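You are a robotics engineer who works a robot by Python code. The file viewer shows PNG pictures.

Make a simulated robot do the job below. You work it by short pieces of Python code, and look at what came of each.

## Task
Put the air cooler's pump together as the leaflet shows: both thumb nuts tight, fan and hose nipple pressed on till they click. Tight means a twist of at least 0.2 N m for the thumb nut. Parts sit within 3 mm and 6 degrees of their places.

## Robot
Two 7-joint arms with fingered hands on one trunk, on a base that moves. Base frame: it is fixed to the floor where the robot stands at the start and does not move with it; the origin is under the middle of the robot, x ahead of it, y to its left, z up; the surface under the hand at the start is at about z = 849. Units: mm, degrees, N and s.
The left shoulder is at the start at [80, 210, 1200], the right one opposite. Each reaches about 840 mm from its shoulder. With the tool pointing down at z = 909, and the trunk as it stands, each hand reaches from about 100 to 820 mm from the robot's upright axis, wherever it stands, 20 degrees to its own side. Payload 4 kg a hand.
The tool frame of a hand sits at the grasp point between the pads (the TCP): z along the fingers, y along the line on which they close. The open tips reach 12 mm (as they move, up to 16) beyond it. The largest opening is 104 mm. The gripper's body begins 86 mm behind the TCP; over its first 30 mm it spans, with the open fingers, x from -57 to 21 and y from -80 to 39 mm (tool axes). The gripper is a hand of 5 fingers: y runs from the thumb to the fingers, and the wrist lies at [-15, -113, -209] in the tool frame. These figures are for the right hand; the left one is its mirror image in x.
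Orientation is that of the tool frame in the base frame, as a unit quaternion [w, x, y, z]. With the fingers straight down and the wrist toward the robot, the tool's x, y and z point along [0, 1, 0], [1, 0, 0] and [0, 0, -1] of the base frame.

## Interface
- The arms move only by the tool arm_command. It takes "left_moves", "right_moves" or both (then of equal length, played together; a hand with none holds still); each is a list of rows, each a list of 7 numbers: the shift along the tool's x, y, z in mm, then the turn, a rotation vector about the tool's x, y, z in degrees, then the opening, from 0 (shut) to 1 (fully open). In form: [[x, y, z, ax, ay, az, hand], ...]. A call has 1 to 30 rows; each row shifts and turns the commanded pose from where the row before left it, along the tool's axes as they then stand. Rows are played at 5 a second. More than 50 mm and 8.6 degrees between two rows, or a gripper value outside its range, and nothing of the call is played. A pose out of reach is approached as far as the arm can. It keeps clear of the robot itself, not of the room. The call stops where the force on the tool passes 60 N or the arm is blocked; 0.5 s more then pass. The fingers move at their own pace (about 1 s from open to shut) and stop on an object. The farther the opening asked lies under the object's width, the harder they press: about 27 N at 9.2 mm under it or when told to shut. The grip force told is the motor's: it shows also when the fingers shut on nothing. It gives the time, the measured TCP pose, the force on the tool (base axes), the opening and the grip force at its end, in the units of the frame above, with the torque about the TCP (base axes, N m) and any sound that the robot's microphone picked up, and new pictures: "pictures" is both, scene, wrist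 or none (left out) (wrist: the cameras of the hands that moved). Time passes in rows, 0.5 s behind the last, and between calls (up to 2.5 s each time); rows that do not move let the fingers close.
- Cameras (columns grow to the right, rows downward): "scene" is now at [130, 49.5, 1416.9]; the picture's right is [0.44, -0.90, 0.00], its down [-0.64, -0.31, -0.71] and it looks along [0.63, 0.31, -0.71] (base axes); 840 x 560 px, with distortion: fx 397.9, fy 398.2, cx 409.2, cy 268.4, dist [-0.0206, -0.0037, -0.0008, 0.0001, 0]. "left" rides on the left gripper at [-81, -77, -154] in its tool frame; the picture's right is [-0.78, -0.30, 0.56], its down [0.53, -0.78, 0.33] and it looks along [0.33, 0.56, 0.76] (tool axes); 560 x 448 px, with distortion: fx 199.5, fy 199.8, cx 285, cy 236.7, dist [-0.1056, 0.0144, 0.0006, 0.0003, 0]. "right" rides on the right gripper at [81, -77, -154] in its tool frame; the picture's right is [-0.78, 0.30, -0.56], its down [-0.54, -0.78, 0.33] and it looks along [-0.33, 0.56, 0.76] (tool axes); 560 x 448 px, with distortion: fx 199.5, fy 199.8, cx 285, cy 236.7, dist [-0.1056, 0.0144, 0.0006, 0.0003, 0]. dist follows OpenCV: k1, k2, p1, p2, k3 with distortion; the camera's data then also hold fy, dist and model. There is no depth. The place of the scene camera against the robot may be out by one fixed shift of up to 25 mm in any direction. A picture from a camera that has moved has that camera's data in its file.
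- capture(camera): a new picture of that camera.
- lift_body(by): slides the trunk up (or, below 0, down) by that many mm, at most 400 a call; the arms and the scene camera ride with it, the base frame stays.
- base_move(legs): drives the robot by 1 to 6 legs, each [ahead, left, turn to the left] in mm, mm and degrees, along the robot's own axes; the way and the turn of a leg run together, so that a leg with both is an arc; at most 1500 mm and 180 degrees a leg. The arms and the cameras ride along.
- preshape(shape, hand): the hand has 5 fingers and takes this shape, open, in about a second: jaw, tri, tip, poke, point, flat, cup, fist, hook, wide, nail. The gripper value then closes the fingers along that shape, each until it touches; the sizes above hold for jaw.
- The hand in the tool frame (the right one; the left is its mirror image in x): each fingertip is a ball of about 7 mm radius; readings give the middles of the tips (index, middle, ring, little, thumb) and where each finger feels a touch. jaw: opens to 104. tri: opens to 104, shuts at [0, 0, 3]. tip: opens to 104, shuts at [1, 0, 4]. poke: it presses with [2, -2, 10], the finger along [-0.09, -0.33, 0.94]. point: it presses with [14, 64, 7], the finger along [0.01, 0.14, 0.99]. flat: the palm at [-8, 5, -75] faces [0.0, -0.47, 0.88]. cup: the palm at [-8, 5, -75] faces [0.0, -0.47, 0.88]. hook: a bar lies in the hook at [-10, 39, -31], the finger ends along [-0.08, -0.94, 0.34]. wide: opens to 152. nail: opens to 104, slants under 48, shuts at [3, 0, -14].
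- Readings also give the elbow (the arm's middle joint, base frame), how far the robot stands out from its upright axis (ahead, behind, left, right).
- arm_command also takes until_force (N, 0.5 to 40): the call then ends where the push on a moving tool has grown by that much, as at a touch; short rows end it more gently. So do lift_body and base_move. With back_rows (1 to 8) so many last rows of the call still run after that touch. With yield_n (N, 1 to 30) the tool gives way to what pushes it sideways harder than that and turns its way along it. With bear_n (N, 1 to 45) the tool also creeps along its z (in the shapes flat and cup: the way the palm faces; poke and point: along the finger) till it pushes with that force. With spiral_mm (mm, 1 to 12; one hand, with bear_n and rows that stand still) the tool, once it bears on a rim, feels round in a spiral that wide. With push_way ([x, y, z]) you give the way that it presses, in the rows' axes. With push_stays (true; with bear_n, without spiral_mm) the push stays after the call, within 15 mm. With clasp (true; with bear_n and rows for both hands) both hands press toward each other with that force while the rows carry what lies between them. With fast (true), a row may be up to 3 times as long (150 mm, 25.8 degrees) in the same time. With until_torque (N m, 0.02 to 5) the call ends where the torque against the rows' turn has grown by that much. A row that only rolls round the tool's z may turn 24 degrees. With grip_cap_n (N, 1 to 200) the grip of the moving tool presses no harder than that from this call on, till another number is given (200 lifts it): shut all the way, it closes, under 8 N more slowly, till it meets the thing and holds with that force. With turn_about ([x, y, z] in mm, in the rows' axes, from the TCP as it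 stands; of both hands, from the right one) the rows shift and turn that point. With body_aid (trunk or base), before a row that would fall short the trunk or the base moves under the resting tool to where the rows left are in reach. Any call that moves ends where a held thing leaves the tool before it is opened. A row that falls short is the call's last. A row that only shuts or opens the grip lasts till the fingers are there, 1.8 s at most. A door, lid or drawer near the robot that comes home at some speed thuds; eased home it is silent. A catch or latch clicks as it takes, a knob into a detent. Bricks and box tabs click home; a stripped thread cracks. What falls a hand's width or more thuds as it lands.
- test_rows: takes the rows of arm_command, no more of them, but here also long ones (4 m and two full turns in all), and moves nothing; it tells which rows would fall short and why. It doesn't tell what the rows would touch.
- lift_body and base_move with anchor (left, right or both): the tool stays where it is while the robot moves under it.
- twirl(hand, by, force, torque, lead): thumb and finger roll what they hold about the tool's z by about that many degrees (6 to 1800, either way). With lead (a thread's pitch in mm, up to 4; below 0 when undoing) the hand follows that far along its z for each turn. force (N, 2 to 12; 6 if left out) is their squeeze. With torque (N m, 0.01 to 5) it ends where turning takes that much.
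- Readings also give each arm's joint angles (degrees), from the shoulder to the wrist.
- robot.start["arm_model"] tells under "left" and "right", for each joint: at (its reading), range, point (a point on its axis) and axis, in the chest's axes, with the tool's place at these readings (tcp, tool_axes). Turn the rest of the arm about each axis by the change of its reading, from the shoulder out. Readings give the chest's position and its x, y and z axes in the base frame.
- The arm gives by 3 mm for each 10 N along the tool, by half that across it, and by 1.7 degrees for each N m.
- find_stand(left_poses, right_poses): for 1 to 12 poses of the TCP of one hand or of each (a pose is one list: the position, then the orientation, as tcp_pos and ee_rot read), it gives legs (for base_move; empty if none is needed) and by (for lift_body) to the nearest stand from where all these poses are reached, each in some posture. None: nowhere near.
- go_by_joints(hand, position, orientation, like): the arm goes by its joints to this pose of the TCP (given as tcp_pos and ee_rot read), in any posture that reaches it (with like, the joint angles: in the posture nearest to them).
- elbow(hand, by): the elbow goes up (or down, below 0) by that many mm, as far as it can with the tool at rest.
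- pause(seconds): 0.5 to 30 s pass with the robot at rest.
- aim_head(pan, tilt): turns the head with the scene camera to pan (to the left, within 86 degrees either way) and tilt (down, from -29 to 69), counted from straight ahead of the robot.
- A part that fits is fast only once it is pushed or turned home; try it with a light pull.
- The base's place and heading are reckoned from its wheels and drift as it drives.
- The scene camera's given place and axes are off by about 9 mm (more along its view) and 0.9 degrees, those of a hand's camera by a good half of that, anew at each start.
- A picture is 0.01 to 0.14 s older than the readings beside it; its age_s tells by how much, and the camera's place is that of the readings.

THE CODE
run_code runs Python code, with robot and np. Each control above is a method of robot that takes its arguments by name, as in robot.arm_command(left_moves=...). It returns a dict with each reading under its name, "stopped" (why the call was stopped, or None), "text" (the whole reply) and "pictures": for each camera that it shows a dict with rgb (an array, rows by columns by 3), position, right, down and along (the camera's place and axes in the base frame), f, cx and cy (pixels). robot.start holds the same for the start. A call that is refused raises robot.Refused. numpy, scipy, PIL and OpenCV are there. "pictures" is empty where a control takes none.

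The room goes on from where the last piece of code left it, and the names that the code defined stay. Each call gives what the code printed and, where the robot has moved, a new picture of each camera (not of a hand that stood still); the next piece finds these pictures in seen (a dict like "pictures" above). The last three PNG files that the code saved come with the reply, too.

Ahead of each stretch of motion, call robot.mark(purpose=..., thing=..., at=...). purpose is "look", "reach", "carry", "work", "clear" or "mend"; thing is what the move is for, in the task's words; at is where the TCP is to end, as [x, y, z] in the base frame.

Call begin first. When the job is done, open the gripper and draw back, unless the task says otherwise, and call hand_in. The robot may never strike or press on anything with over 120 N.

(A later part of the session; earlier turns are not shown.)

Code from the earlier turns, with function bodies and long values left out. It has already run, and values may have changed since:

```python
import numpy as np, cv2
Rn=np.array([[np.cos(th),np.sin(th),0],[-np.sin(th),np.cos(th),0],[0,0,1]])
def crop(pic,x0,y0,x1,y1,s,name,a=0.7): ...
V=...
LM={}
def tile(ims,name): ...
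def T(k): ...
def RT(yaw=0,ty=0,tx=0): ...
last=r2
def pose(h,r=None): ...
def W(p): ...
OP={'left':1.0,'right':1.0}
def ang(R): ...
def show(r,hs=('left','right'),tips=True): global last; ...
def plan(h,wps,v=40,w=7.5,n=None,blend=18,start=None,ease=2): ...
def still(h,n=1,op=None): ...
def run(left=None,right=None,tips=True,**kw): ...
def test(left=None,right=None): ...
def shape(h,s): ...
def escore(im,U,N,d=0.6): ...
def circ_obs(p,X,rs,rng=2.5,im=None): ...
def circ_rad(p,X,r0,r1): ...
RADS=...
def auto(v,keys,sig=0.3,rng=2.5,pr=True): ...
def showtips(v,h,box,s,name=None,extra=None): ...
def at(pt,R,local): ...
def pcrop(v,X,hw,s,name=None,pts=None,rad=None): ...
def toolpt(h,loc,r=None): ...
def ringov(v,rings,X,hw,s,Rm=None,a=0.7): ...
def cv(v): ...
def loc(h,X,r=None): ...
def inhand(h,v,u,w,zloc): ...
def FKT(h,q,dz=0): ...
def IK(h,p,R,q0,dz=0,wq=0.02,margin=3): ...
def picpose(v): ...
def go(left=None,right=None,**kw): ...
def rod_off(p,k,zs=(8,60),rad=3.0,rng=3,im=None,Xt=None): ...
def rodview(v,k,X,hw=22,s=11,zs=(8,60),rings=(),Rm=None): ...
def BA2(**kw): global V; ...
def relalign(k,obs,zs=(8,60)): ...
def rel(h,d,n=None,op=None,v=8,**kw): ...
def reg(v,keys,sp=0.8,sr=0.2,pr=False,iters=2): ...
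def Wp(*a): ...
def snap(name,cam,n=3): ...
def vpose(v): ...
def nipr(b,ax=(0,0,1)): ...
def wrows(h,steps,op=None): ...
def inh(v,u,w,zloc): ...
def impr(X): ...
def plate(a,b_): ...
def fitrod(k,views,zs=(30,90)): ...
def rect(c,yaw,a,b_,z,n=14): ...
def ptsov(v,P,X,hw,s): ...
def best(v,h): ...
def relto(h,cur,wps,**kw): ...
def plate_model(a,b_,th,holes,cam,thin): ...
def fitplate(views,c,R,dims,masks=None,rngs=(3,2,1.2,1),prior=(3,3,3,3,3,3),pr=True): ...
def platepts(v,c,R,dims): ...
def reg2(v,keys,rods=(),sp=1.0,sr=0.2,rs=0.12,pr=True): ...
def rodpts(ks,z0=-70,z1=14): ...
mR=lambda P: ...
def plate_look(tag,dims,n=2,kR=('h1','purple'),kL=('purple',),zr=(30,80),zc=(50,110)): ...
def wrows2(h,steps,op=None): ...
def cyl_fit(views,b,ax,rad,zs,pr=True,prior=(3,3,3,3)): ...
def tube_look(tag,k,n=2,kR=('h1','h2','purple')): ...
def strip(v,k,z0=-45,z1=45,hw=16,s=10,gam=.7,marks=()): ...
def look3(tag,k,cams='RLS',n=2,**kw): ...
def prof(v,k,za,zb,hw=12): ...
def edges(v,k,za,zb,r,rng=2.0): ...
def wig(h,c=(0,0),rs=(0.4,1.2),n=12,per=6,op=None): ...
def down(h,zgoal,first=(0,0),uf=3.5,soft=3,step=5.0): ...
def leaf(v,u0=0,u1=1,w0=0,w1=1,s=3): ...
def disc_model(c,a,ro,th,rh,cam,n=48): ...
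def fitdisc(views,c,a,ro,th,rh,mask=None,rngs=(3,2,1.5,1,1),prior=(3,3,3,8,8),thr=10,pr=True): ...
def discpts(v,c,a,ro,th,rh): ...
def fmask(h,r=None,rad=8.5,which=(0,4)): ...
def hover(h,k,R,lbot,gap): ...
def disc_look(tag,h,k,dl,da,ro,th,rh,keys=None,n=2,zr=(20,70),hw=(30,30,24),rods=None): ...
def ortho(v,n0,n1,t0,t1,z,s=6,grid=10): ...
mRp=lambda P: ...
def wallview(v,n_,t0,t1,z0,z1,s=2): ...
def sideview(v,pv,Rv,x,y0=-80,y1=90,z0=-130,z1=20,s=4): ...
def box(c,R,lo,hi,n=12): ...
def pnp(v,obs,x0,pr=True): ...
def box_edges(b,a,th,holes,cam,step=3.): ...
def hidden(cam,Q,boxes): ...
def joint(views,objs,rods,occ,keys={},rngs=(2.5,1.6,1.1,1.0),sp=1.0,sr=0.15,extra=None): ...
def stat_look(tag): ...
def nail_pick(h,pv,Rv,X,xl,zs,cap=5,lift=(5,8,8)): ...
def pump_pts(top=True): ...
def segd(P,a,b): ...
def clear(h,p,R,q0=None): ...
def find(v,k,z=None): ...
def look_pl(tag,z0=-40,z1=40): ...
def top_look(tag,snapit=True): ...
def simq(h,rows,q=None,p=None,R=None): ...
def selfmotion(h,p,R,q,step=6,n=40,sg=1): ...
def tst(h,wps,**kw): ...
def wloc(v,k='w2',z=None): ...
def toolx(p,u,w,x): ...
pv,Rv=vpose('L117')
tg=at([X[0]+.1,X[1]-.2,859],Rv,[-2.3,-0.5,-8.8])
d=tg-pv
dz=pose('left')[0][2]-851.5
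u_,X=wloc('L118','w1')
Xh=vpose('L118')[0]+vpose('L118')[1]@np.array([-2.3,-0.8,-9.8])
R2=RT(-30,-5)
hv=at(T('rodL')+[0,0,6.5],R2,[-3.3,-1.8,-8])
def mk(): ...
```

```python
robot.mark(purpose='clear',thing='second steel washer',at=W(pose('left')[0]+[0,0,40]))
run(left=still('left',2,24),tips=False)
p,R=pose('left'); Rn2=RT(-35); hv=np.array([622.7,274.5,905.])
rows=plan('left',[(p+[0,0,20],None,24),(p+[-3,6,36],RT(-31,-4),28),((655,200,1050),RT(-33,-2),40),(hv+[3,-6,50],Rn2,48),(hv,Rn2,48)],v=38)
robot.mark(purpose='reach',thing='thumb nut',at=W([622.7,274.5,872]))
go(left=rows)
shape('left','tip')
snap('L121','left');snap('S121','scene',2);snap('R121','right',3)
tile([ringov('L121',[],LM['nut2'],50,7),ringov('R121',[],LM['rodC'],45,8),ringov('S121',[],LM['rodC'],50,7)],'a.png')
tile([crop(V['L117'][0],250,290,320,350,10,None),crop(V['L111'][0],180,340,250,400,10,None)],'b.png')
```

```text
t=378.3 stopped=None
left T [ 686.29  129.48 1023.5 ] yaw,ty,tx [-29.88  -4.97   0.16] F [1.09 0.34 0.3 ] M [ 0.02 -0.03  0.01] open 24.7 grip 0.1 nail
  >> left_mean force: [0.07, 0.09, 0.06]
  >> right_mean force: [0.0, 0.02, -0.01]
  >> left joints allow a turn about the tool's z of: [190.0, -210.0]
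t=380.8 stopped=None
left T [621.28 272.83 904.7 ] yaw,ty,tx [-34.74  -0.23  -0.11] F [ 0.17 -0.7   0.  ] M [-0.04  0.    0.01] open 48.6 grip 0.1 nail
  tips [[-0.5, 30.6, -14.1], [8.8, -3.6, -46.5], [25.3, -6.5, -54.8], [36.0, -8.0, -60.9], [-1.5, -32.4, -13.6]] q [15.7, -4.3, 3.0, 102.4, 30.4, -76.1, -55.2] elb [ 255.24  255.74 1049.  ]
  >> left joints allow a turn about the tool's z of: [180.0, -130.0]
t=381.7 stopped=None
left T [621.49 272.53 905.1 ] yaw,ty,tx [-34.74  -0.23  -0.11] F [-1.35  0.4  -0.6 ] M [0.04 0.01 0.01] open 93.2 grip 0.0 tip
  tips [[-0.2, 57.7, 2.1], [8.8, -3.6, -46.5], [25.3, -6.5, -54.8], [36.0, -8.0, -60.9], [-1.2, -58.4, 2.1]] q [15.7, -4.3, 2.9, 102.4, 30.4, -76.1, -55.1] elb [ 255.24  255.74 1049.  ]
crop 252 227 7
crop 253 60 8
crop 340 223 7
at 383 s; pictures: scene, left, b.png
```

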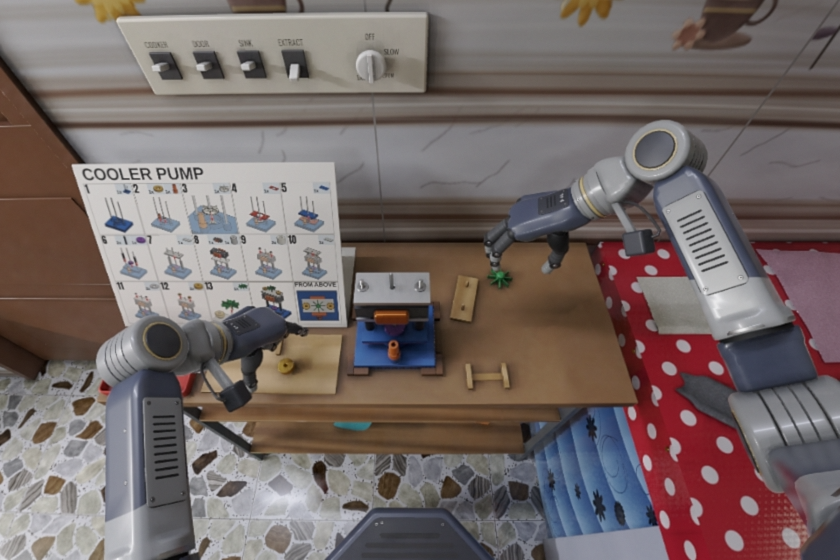

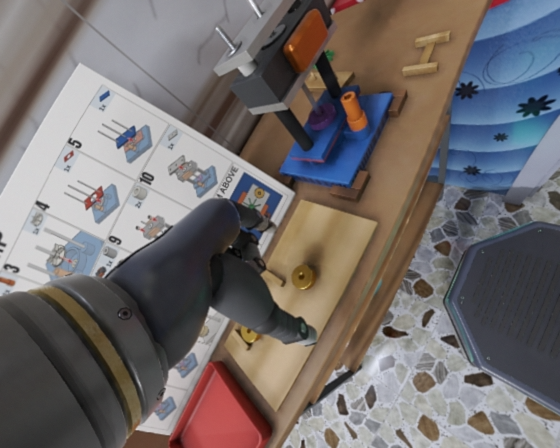

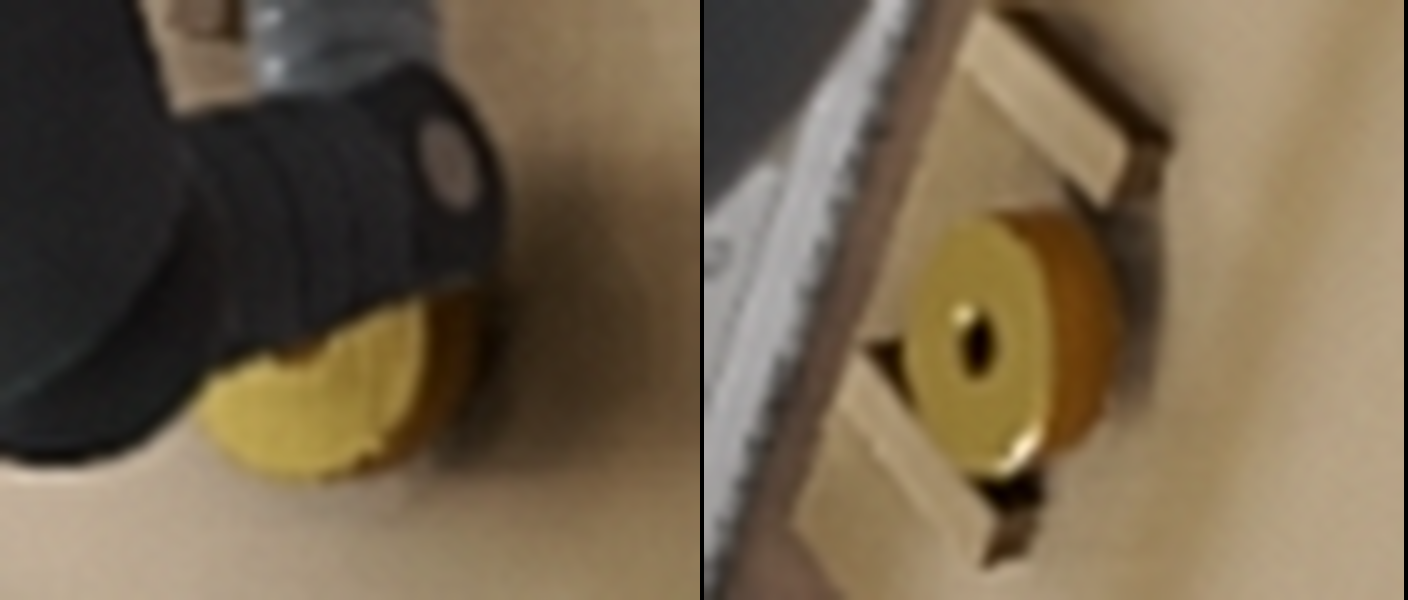

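```python
print(RADS['nut2'],T('nut2'),T('nut1'))
LM['nut2']=Rn.T@np.array([622.0,275,872])
find('S121','nut2'); find('S121','nut1')
u_,X=wloc('L121','nut2')
tile([ringov('L121',[(Rn.T@X,13.8),(Rn.T@X,3.3),(Rn.T@X-[0,0,10],13.8)],Rn.T@X,30,10),ringov('R121',[],LM['rodC'],45,7),ringov('S121',[],LM['rodC'],50,6)],'c.png')
```

```text
3.0 [622.69 272.14 871.77] [650.61 362.59 871.73]
nut2 at [622.48 274.3  872.  ] px off [ 0.45 -0.26] score 19.9
nut1 at [660.1  373.2  871.73] px off [-4.54 -5.02] score 6.2
px [301.07 276.77] off [-0.31 -3.41] score 15.0 X [624.34 272.01 872.  ] tool [ 0.45  1.53 32.45] pv [622.9  272.65 904.45]
crop 271 246 10
crop 253 60 7
crop 340 223 6
at 383 s; pictures: c.png
```

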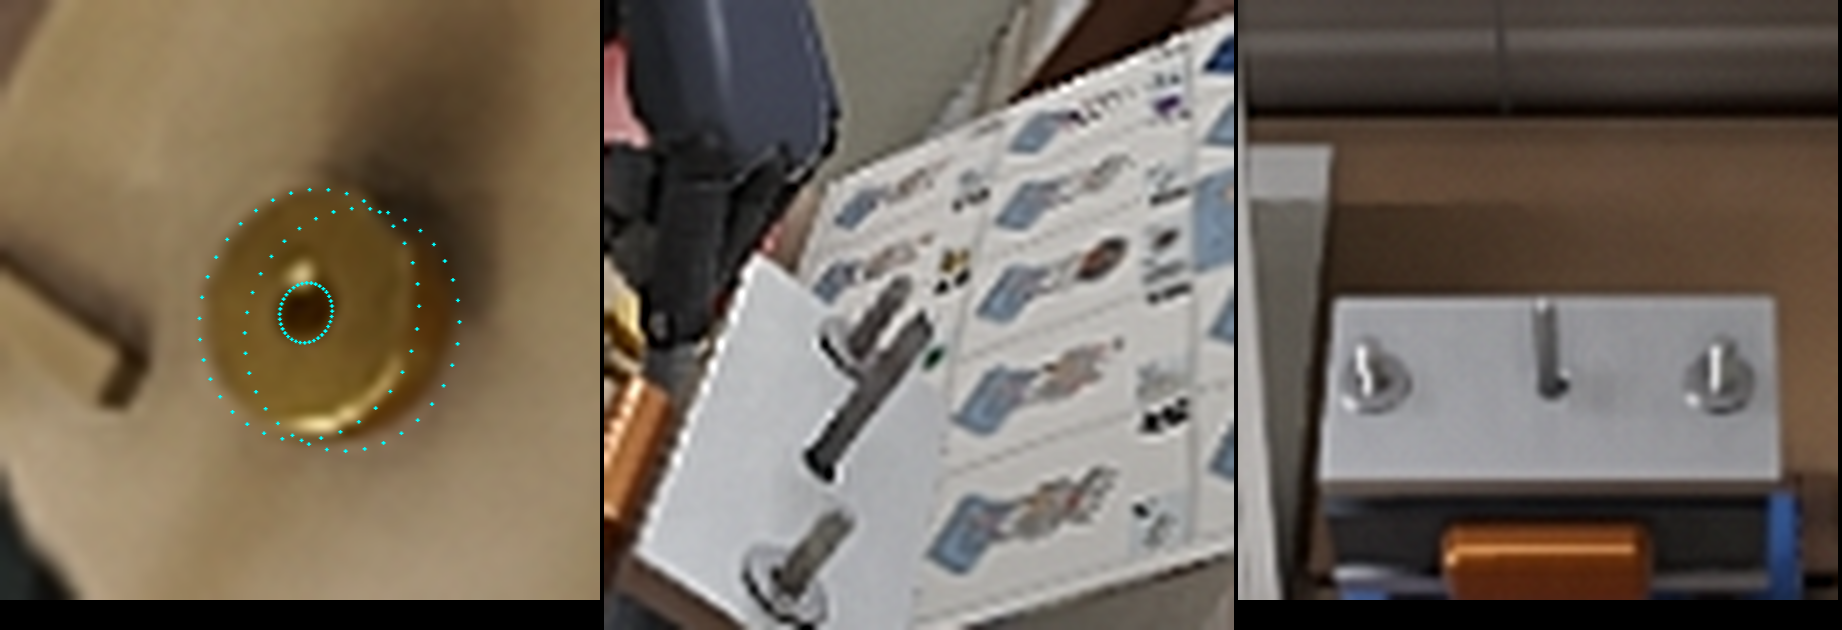

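```python
pv,Rv=vpose('L121'); d=Rv@np.array([1.1,1.6,0]); p,R=pose('left'); cur=np.r_[p[:2],.5*(p[2]+pv[2])]
rows=relto('left',cur,[(cur+d+[0,0,-14],None,52),(np.r_[(cur+d)[:2],871.5],None,38)],v=10)
go(left=rows)
snap('L122','left'); u_,X=wloc('L122','nut2')
tile([ringov('L122',[(Rn.T@X,13.5),(Rn.T@X,3.3)],Rn.T@X,45,9)],'a.png')
```

```text
t=387.0 stopped=None
left T [624.65 273.28 871.3 ] yaw,ty,tx [-34.74  -0.23  -0.11] F [-0.27 -0.43 -0.3 ] M [-0.03  0.01  0.02] open 36.2 grip 0.1 tip
  tips [[-0.3, 22.5, 4.2], [9.6, -4.3, -48.4], [25.2, -7.5, -56.5], [35.4, -7.9, -62.5], [-0.7, -26.5, 3.4]] q [15.6, -4.7, 3.0, 96.6, 31.3, -70.6, -58.4] elb [ 251.27  255.4  1051.  ]
  >> left joints allow a turn about the tool's z of: [170.0, -150.0]
px [287.02 271.12] off [ 0.2  -3.26] score 10.8 X [623.56 272.27 872.  ] tool [-2.28 -0.06 -0.4 ] pv [624.91 274.1  871.59]
crop 242 226 9
at 387 s; pictures: scene, left, a.png
```

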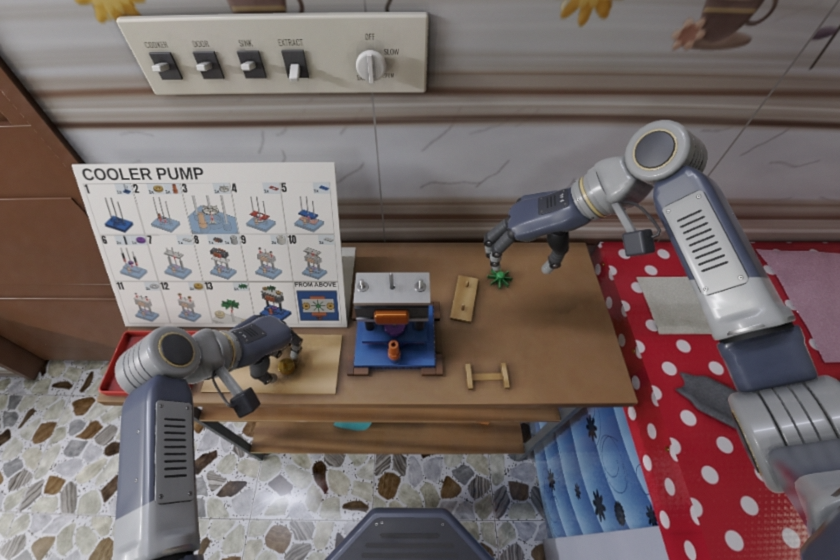

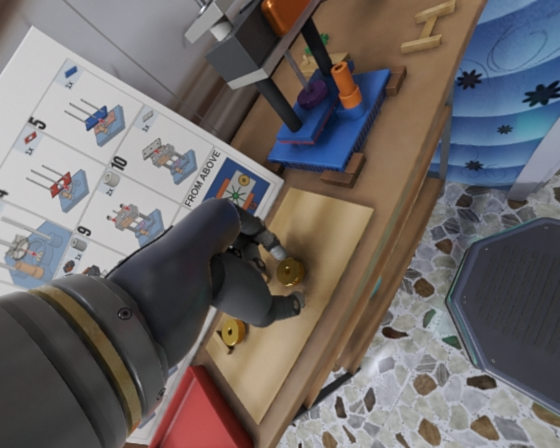

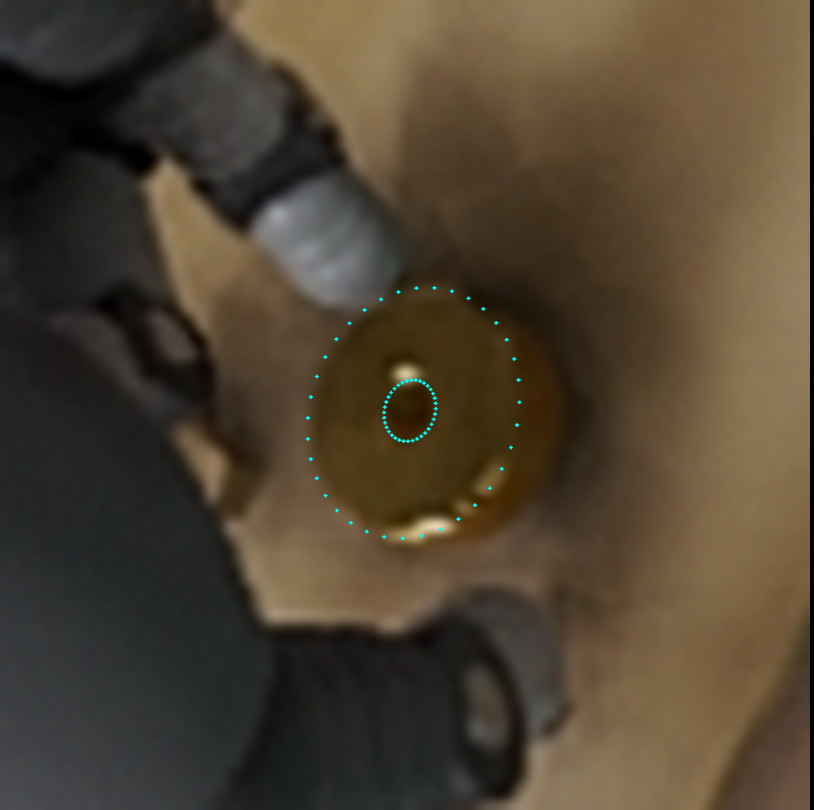

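```python
p,R=pose('left')
run(left=[[-1.9,0.6,0,0,0,0,33/104]]+still('left',2,0),grip_cap_n=9)
Rw=RT(-45)
hv=np.r_[T('rodR')[:2]+[1.0,0.0],1043.4+14.5+5]; 
p,R=pose('left')
rows=wrows('left',[(0,0,6),(0,0,12)],0)+plan('left',[(p+[-4,-6,80],RT(-37),0),((612,228,1020),RT(-40),0),((630,160,1085),RT(-43),0),((680,54,1092),Rw,0),(hv+[0,0,12],Rw,0),(hv,Rw,0)],start=(p+[0,0,18],R),v=40)
robot.mark(purpose='carry',thing='thumb nut',at=W(hv-[0,0,6]))
if last['left_opening']>20:
    go(left=rows)
    look3('123','rodR',cams='LR',n=2,z0=-25,z1=40,hw=24,s=13)
    tile([ringov('L123',[],LM['rodR'],40,9),ringov('R123',[],LM['rodR']+[0,0,10],40,9)],'b.png')
```

```text
t=388.9 stopped=None
left T [622.86 272.77 872.5 ] yaw,ty,tx [-34.74  -0.23  -0.11] F [ 0.71  0.48 -0.5 ] M [-0.02 -0.    0.02] open 24.7 grip 9.1 tip
  tips [[0.6, 16.7, 3.4], [8.2, -4.8, -55.0], [24.3, -7.2, -62.3], [36.1, -7.2, -67.1], [0.4, -18.9, 2.4]] q [15.5, -5.0, 2.8, 96.8, 31.2, -70.4, -58.1] elb [ 255.33  255.7  1052.3 ]
  >> left_mean force: [0.08, -0.15, -0.13]
  >> left_touch: [[-0.2, 11.5, 2.7], -, -, -, [0.1, -14.6, 2.3]]
  >> right_mean force: [-0.19, 0.0, 0.04]
  >> left joints allow a turn about the tool's z of: [180.0, -150.0]
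t=392.1 stopped=None
left T [ 685.92   42.63 1061.4 ] yaw,ty,tx [-45.1   -0.1    0.06] F [ 0.56 -0.21 -0.2 ] M [0.02 0.   0.01] open 24.7 grip 8.4 tip
  tips [[0.6, 16.7, 3.4], [7.8, -2.0, -59.0], [25.1, -5.8, -65.5], [37.6, -5.6, -71.7], [0.4, -18.9, 2.4]] q [-11.6, 28.0, -15.0, 100.4, 17.7, -91.1, -12.0] elb [ 419.33  251.01 1075.5 ]
  >> left_touch: [[0.2, 12.6, 3.2], -, -, -, [-0.2, -14.4, 3.5]]
  >> left joints allow a turn about the tool's z of: [170.0, -200.0]
L123 right of picture = (n,t) [ 0.05 -1.  ]
R123 right of picture = (n,t) [ 0.97 -0.22]
crop 255 238 9
crop 251 87 9
at 392 s; pictures: scene, left, a.png, b.png
```

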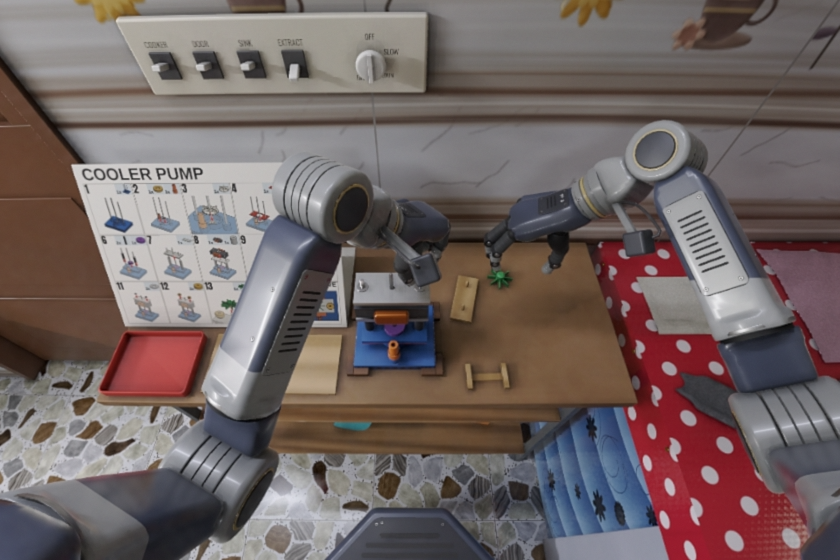

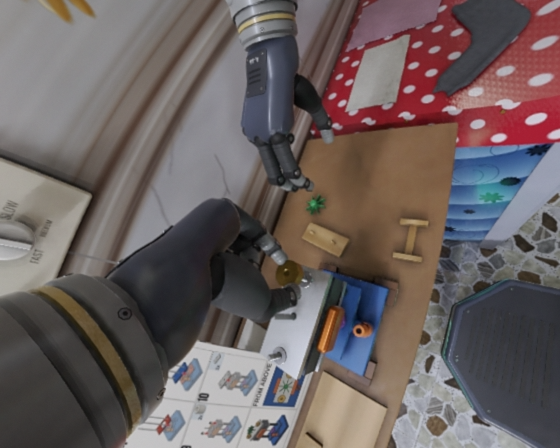

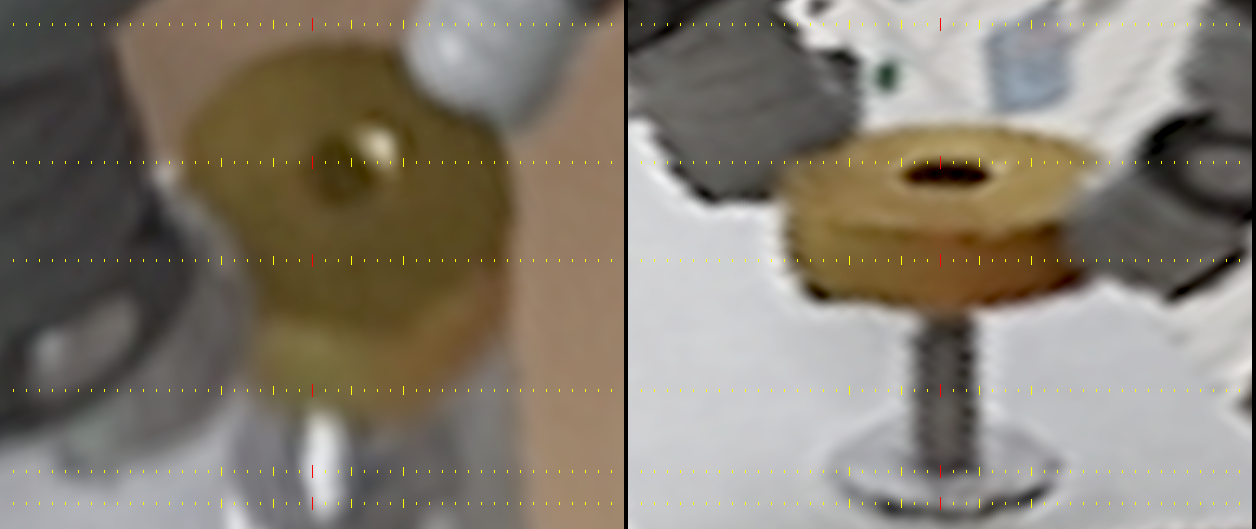

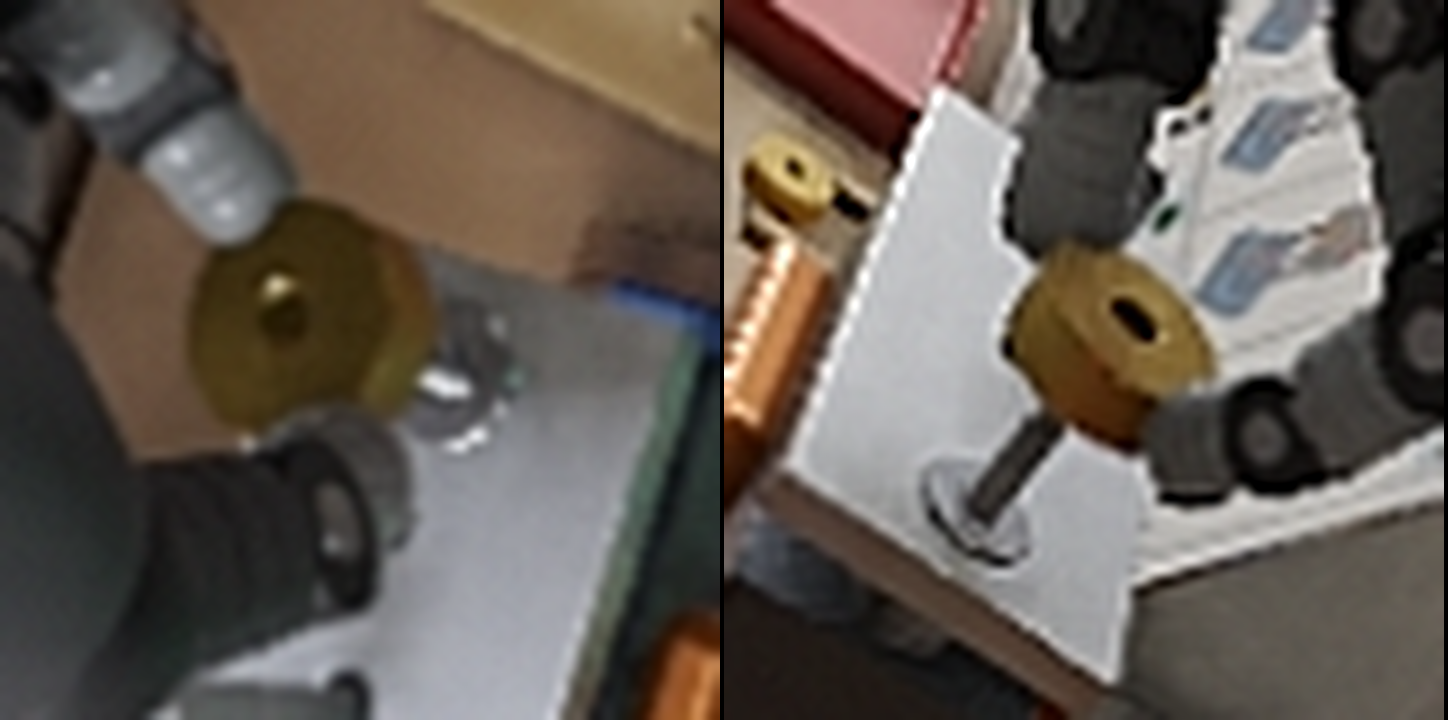

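```python
go(left=wrows('left',[(0.1,0.6,-0.5),(0,0,-1.5)]+[(0,0,-2)]*7),until_force=2.5)
look3('124','rodR',cams='LR',n=2,z0=-25,z1=40,hw=24,s=13)
```

```text
t=393.7 stopped=stopped in row 5 (left hand): the force on the tool changed by as much as was asked; the commanded pose now lies on the row's line, as far along as the tool got
left T [ 686.9   44.4 1057.2] yaw,ty,tx [-44.95   0.     0.  ] F [-0.11  0.57  1.4 ] M [-0.    0.02 -0.04] open 24.5 grip 9.0 tip
  tips [[0.6, 16.7, 3.4], [7.8, -2.0, -59.0], [25.1, -5.8, -65.5], [37.6, -5.6, -71.7], [0.4, -18.9, 2.4]] q [-11.3, 27.4, -14.9, 100.3, 17.7, -90.5, -12.5] elb [ 415.08  251.63 1074.5 ]
  >> left_touch: [[0.3, 11.9, 2.4], -, -, -, [0.6, -13.8, 2.2]]
  >> left joints allow a turn about the tool's z of: [180.0, -200.0]
  >> stopped in row 5 (left hand): the force on the tool changed by as much as was asked; the commanded pose now lies on the row's line, as far along as the tool got
L124 right of picture = (n,t) [ 0.01 -1.  ]
R124 right of picture = (n,t) [ 0.98 -0.22]
at 394 s; pictures: scene, left, a.png
```

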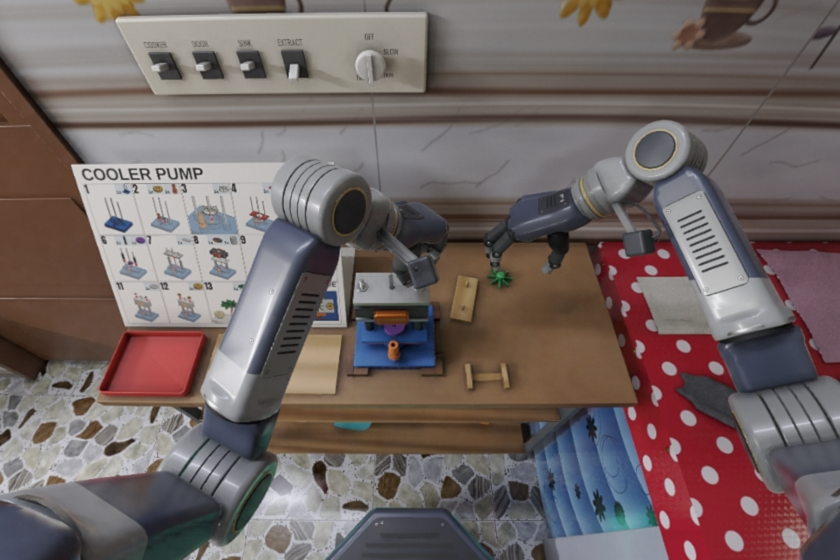

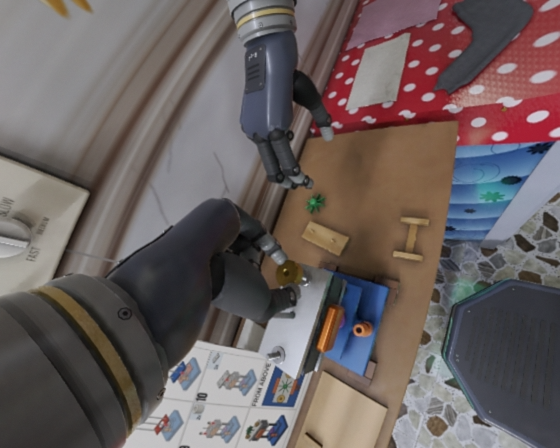

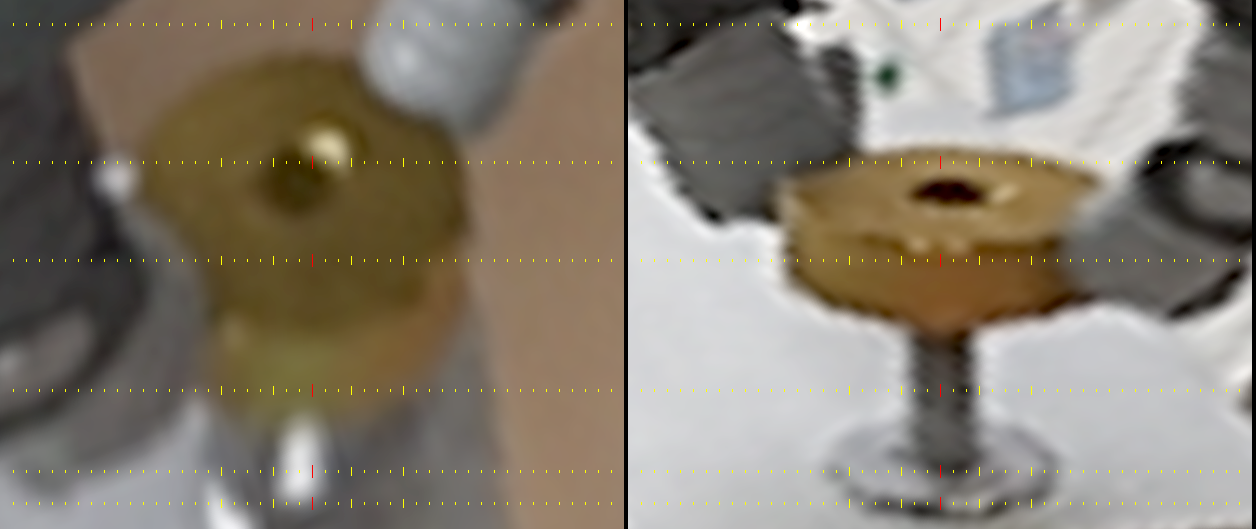

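```python
go(left=wrows('left',[(-0.3,-0.7,0.5),(-0.3,-0.7,0)])+still('left',3),bear_n=2)
look3('125','rodR',cams='LR',n=2,z0=-25,z1=40,hw=24,s=13)
```

```text
t=394.8 stopped=None
left T [ 685.49   43.75 1058.3 ] yaw,ty,tx [-44.95   0.     0.  ] F [0.21 1.42 1.1 ] M [-0.    0.02 -0.03] open 24.5 grip 9.5 tip
  tips [[0.6, 16.7, 3.4], [7.8, -2.0, -59.0], [25.1, -5.8, -65.5], [37.6, -5.6, -71.7], [0.4, -18.9, 2.4]] q [-11.5, 27.4, -15.0, 100.3, 17.6, -90.5, -12.3] elb [ 415.08  251.63 1074.5 ]
  >> left_mean force: [-0.41, 0.64, 1.82]
  >> left_touch: [[0.0, 12.7, 2.9], -, -, -, [0.3, -14.3, 2.8]]
  >> right_mean force: [0.27, 0.11, 0.2]
  >> left joints allow a turn about the tool's z of: [180.0, -200.0]
L125 right of picture = (n,t) [ 0.03 -1.  ]
R125 right of picture = (n,t) [ 0.98 -0.22]
at 395 s; pictures: scene, a.png
```

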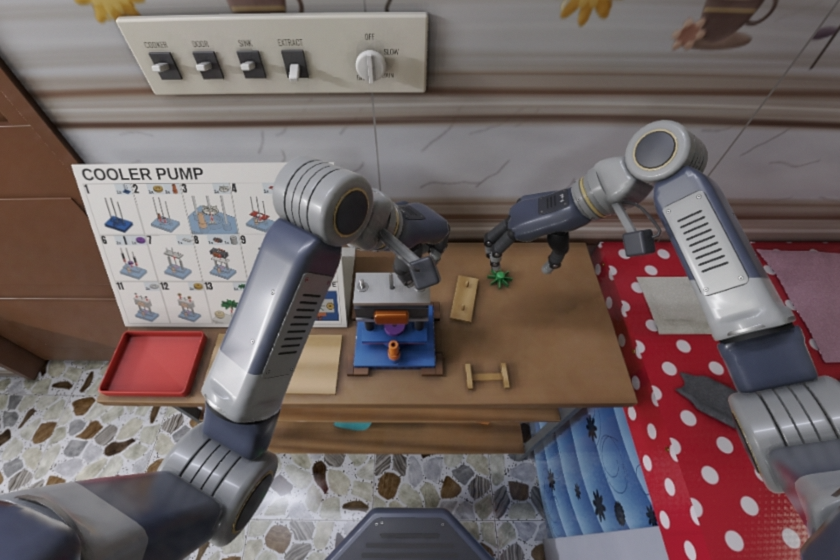

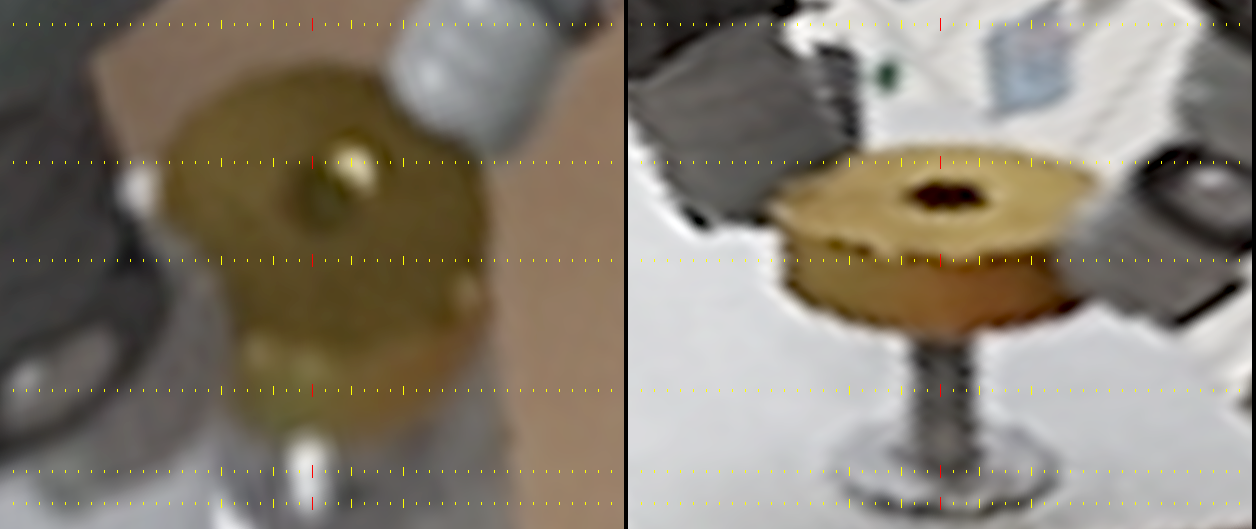

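```python
LM['tmp']=Rn.T@(vpose('L125')[0]+[0,0,0.4]); RADS['tmp']=[3.0,12.8]
u_,off,sc=circ_obs(cv('L125'),LM['tmp'],[12.8],4); print(inh('L125',*u_,-0.4),sc)
robot.mark(purpose='work',thing='thumb nut',at=W(pose('left')[0]))
go(left=[[0,0,0,0,0,a,0] for a in (6,10,12,12,12,8)],bear_n=3,turn_about=[0,-0.9,0])
look3('126','rodR',cams='LR',n=2,z0=-25,z1=40,hw=24,s=13)
```

```text
[-0.1  -0.81 -0.4 ] 10.84350872039795
t=396.4 stopped=None
left T [ 684.55   42.4  1051.  ] yaw,ty,tx [-105.41    0.01    0.23] F [ 0.37 -0.14  0.3 ] M [-0.02  0.02  0.01] open 24.5 grip 8.7 tip
  tips [[0.6, 16.7, 3.4], [7.8, -2.0, -59.0], [25.1, -5.8, -65.5], [37.6, -5.6, -71.7], [0.4, -18.9, 2.4]] q [-5.6, 43.1, -17.2, 74.2, 50.7, -105.3, -68.2] elb [ 489.05  259.38 1118.  ]
  >> left_touch: [[0.2, 11.5, 2.6], -, -, -, [-0.3, -13.7, 2.1]]
  >> left joints allow a turn about the tool's z of: [120.0, -260.0]
L126 right of picture = (n,t) [-0.86 -0.51]
R126 right of picture = (n,t) [ 0.98 -0.22]
at 396 s; pictures: scene, left, a.png
```

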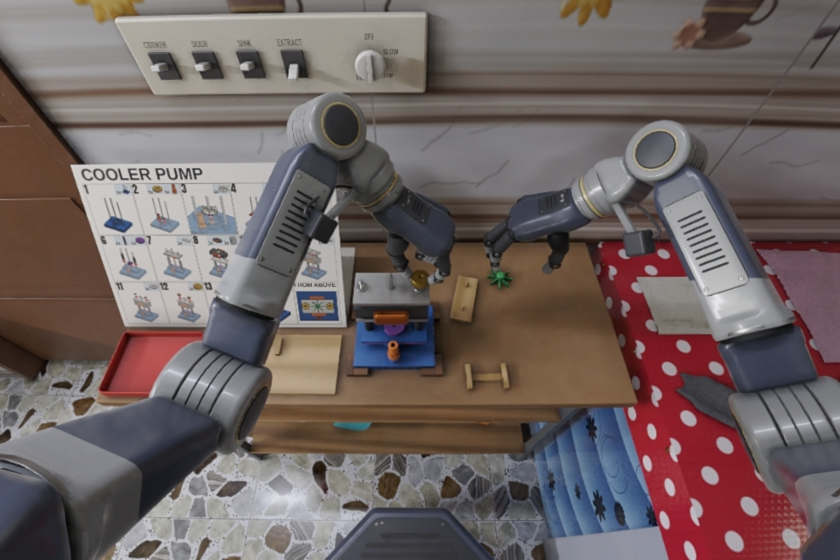

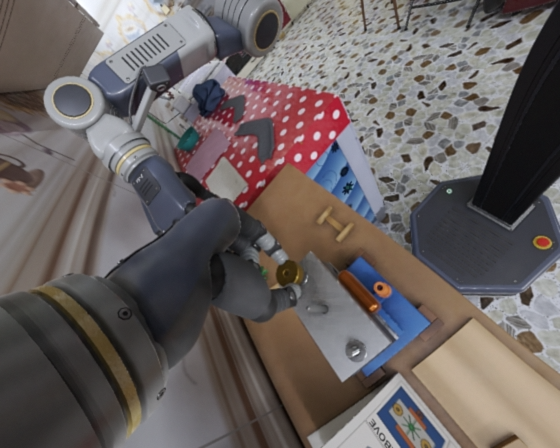

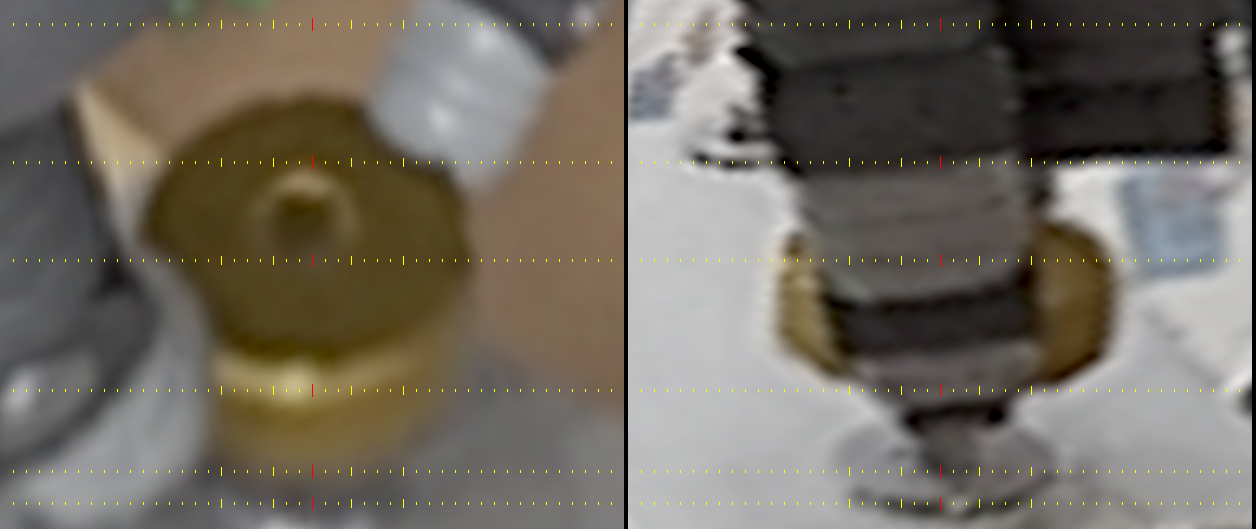

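```python
go(left=[[0,0,0,0,0,-a,0] for a in (8,13,14,14,12,6)]+still('left',3),bear_n=2,turn_about=[0,-0.9,0])
look3('127','rodR',cams='LR',n=2,z0=-25,z1=40,hw=24,s=13)
```

```text
t=398.5 stopped=None
left T [ 685.09   42.41 1045.1 ] yaw,ty,tx [-38.27   0.23   0.12] F [-1.77  0.13  0.4 ] M [-0.02 -0.02  0.01] open 24.6 grip 9.0 tip
  tips [[-0.8, 17.0, 3.4], [7.8, -2.0, -59.0], [25.1, -5.8, -65.5], [37.6, -5.6, -71.7], [-0.6, -19.0, 2.1]] q [-12.6, 24.8, -16.2, 100.7, 11.9, -87.6, -5.5] elb [ 402.19  250.57 1066.5 ]
  >> left_mean force: [-0.93, 0.34, -0.04]
  >> left_touch: [[-1.2, 11.7, 4.1], -, -, -, [-0.1, -14.2, 2.7]]
  >> right_mean force: [0.11, 0.28, 0.15]
  >> left joints allow a turn about the tool's z of: [180.0, -190.0]
L127 right of picture = (n,t) [ 0.15 -0.99]
R127 right of picture = (n,t) [ 0.97 -0.22]
at 398 s; pictures: scene, left, a.png
```

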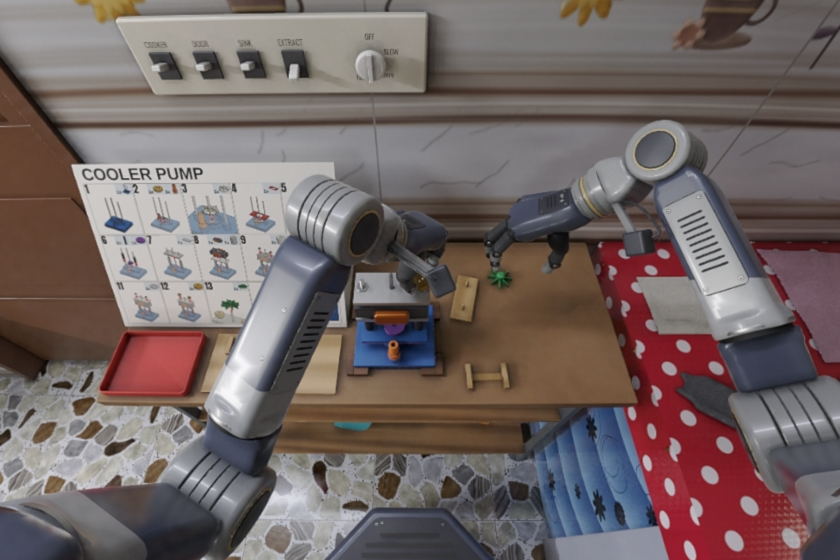

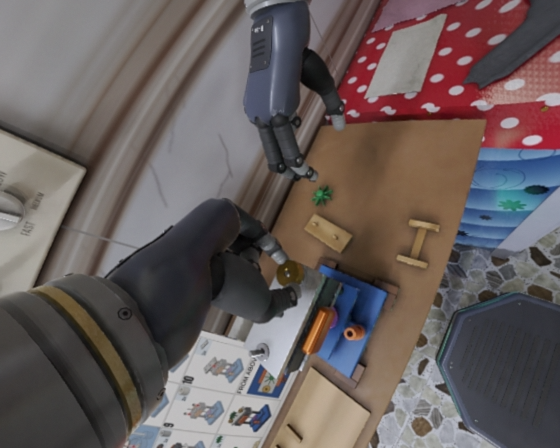

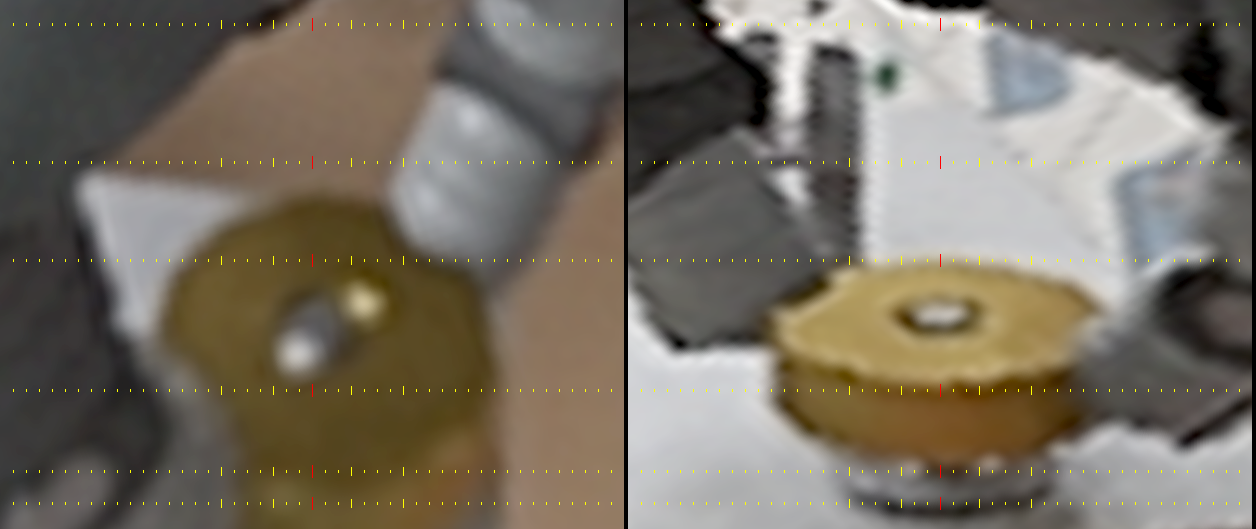

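```python
go(left=wrows('left',[(-0.4,0,-1)]+[(0,0,-1.2)]*5),until_force=2.5)
look3('128','rodR',cams='LR',n=2,z0=-30,z1=30,hw=24,s=13)
```

```text
t=399.6 stopped=stopped in row 3 (left hand): the force on the tool changed by as much as was asked; the commanded pose now lies on the row's line, as far along as the tool got
left T [ 684.78   42.42 1045.1 ] yaw,ty,tx [-38.43   0.23   0.12] F [0.4  0.49 0.1 ] M [-0.05 -0.06  0.02] open 24.8 grip 8.6 tip
  tips [[0.2, 16.6, 4.0], [7.8, -2.0, -59.0], [25.1, -5.8, -65.5], [37.6, -5.6, -71.7], [-0.6, -19.0, 2.1]] q [-12.6, 24.8, -16.2, 100.9, 11.9, -87.7, -5.5] elb [ 402.19  250.57 1066.5 ]
  >> left_touch: [[-0.4, 12.9, 3.9], -, -, -, [-0.3, -13.1, 1.9]]
  >> left joints allow a turn about the tool's z of: [180.0, -190.0]
  >> stopped in row 3 (left hand): the force on the tool changed by as much as was asked; the commanded pose now lies on the row's line, as far along as the tool got
L128 right of picture = (n,t) [ 0.15 -0.99]
R128 right of picture = (n,t) [ 0.98 -0.22]
at 400 s; pictures: scene, a.png
```

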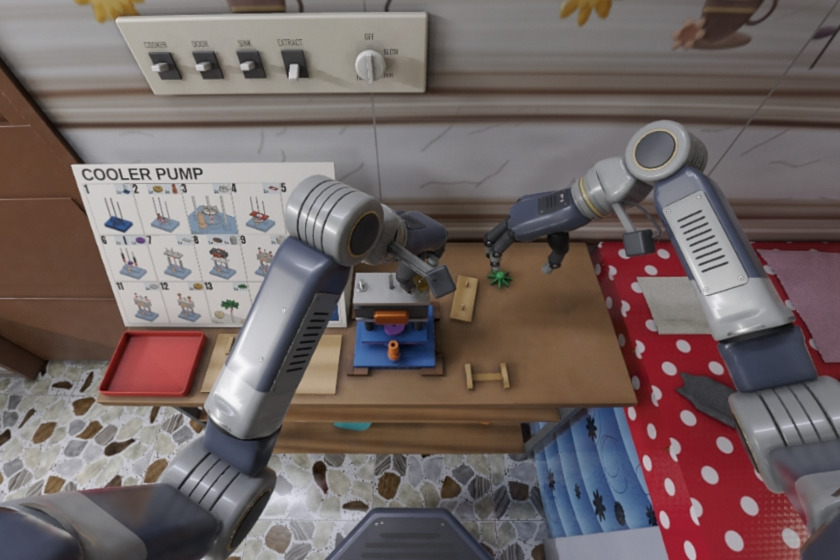

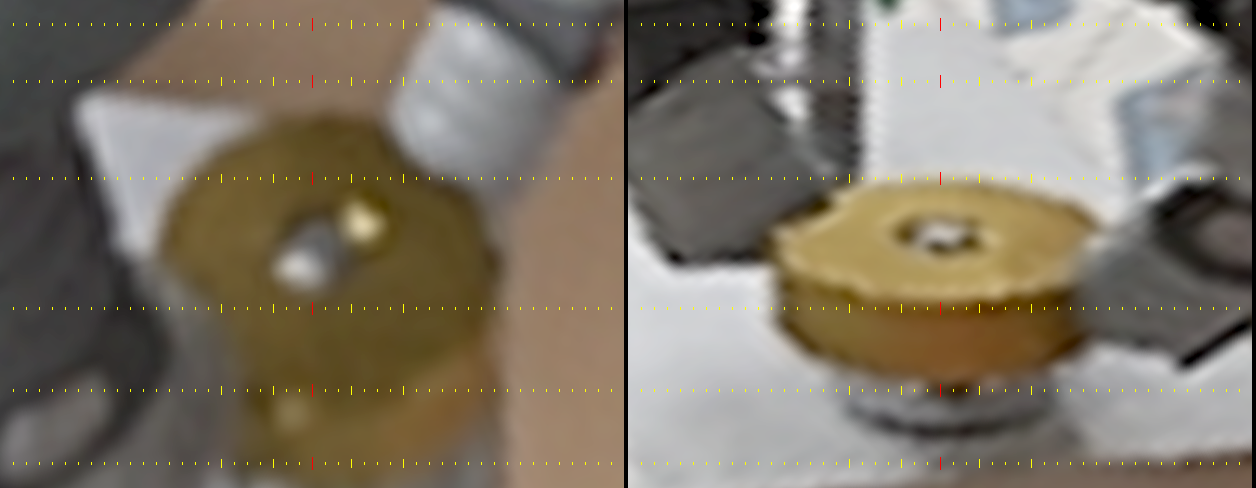

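```python
r=robot.twirl(hand='left',by=720,force=6,torque=0.08,lead=1.0); show(r,['left']); OP['left']=r['left_opening']/104
look3('129','rodR',cams='LR',n=2,z0=-30,z1=30,hw=24,s=13)
```

```text
t=439.5 stopped=None
left T [ 685.     42.44 1041.7 ] yaw,ty,tx [-38.43   0.29   0.21] F [0.89 0.1  0.6 ] M [-0.02  0.04  0.01] open 32.8 grip 0.1 tip
  tips [[-0.2, 21.6, 5.4], [7.3, -2.8, -50.5], [25.6, -6.3, -59.0], [35.7, -6.9, -65.3], [0.5, -24.2, 2.3]] q [-12.6, 24.5, -16.2, 100.8, 11.8, -87.4, -5.5] elb [ 401.75  252.23 1068.4 ]
  >> fingers rolled: 721.0
  >> strokes: 20
L129 right of picture = (n,t) [ 0.16 -0.99]
R129 right of picture = (n,t) [ 0.98 -0.22]
at 439 s; pictures: scene, left, a.png
```

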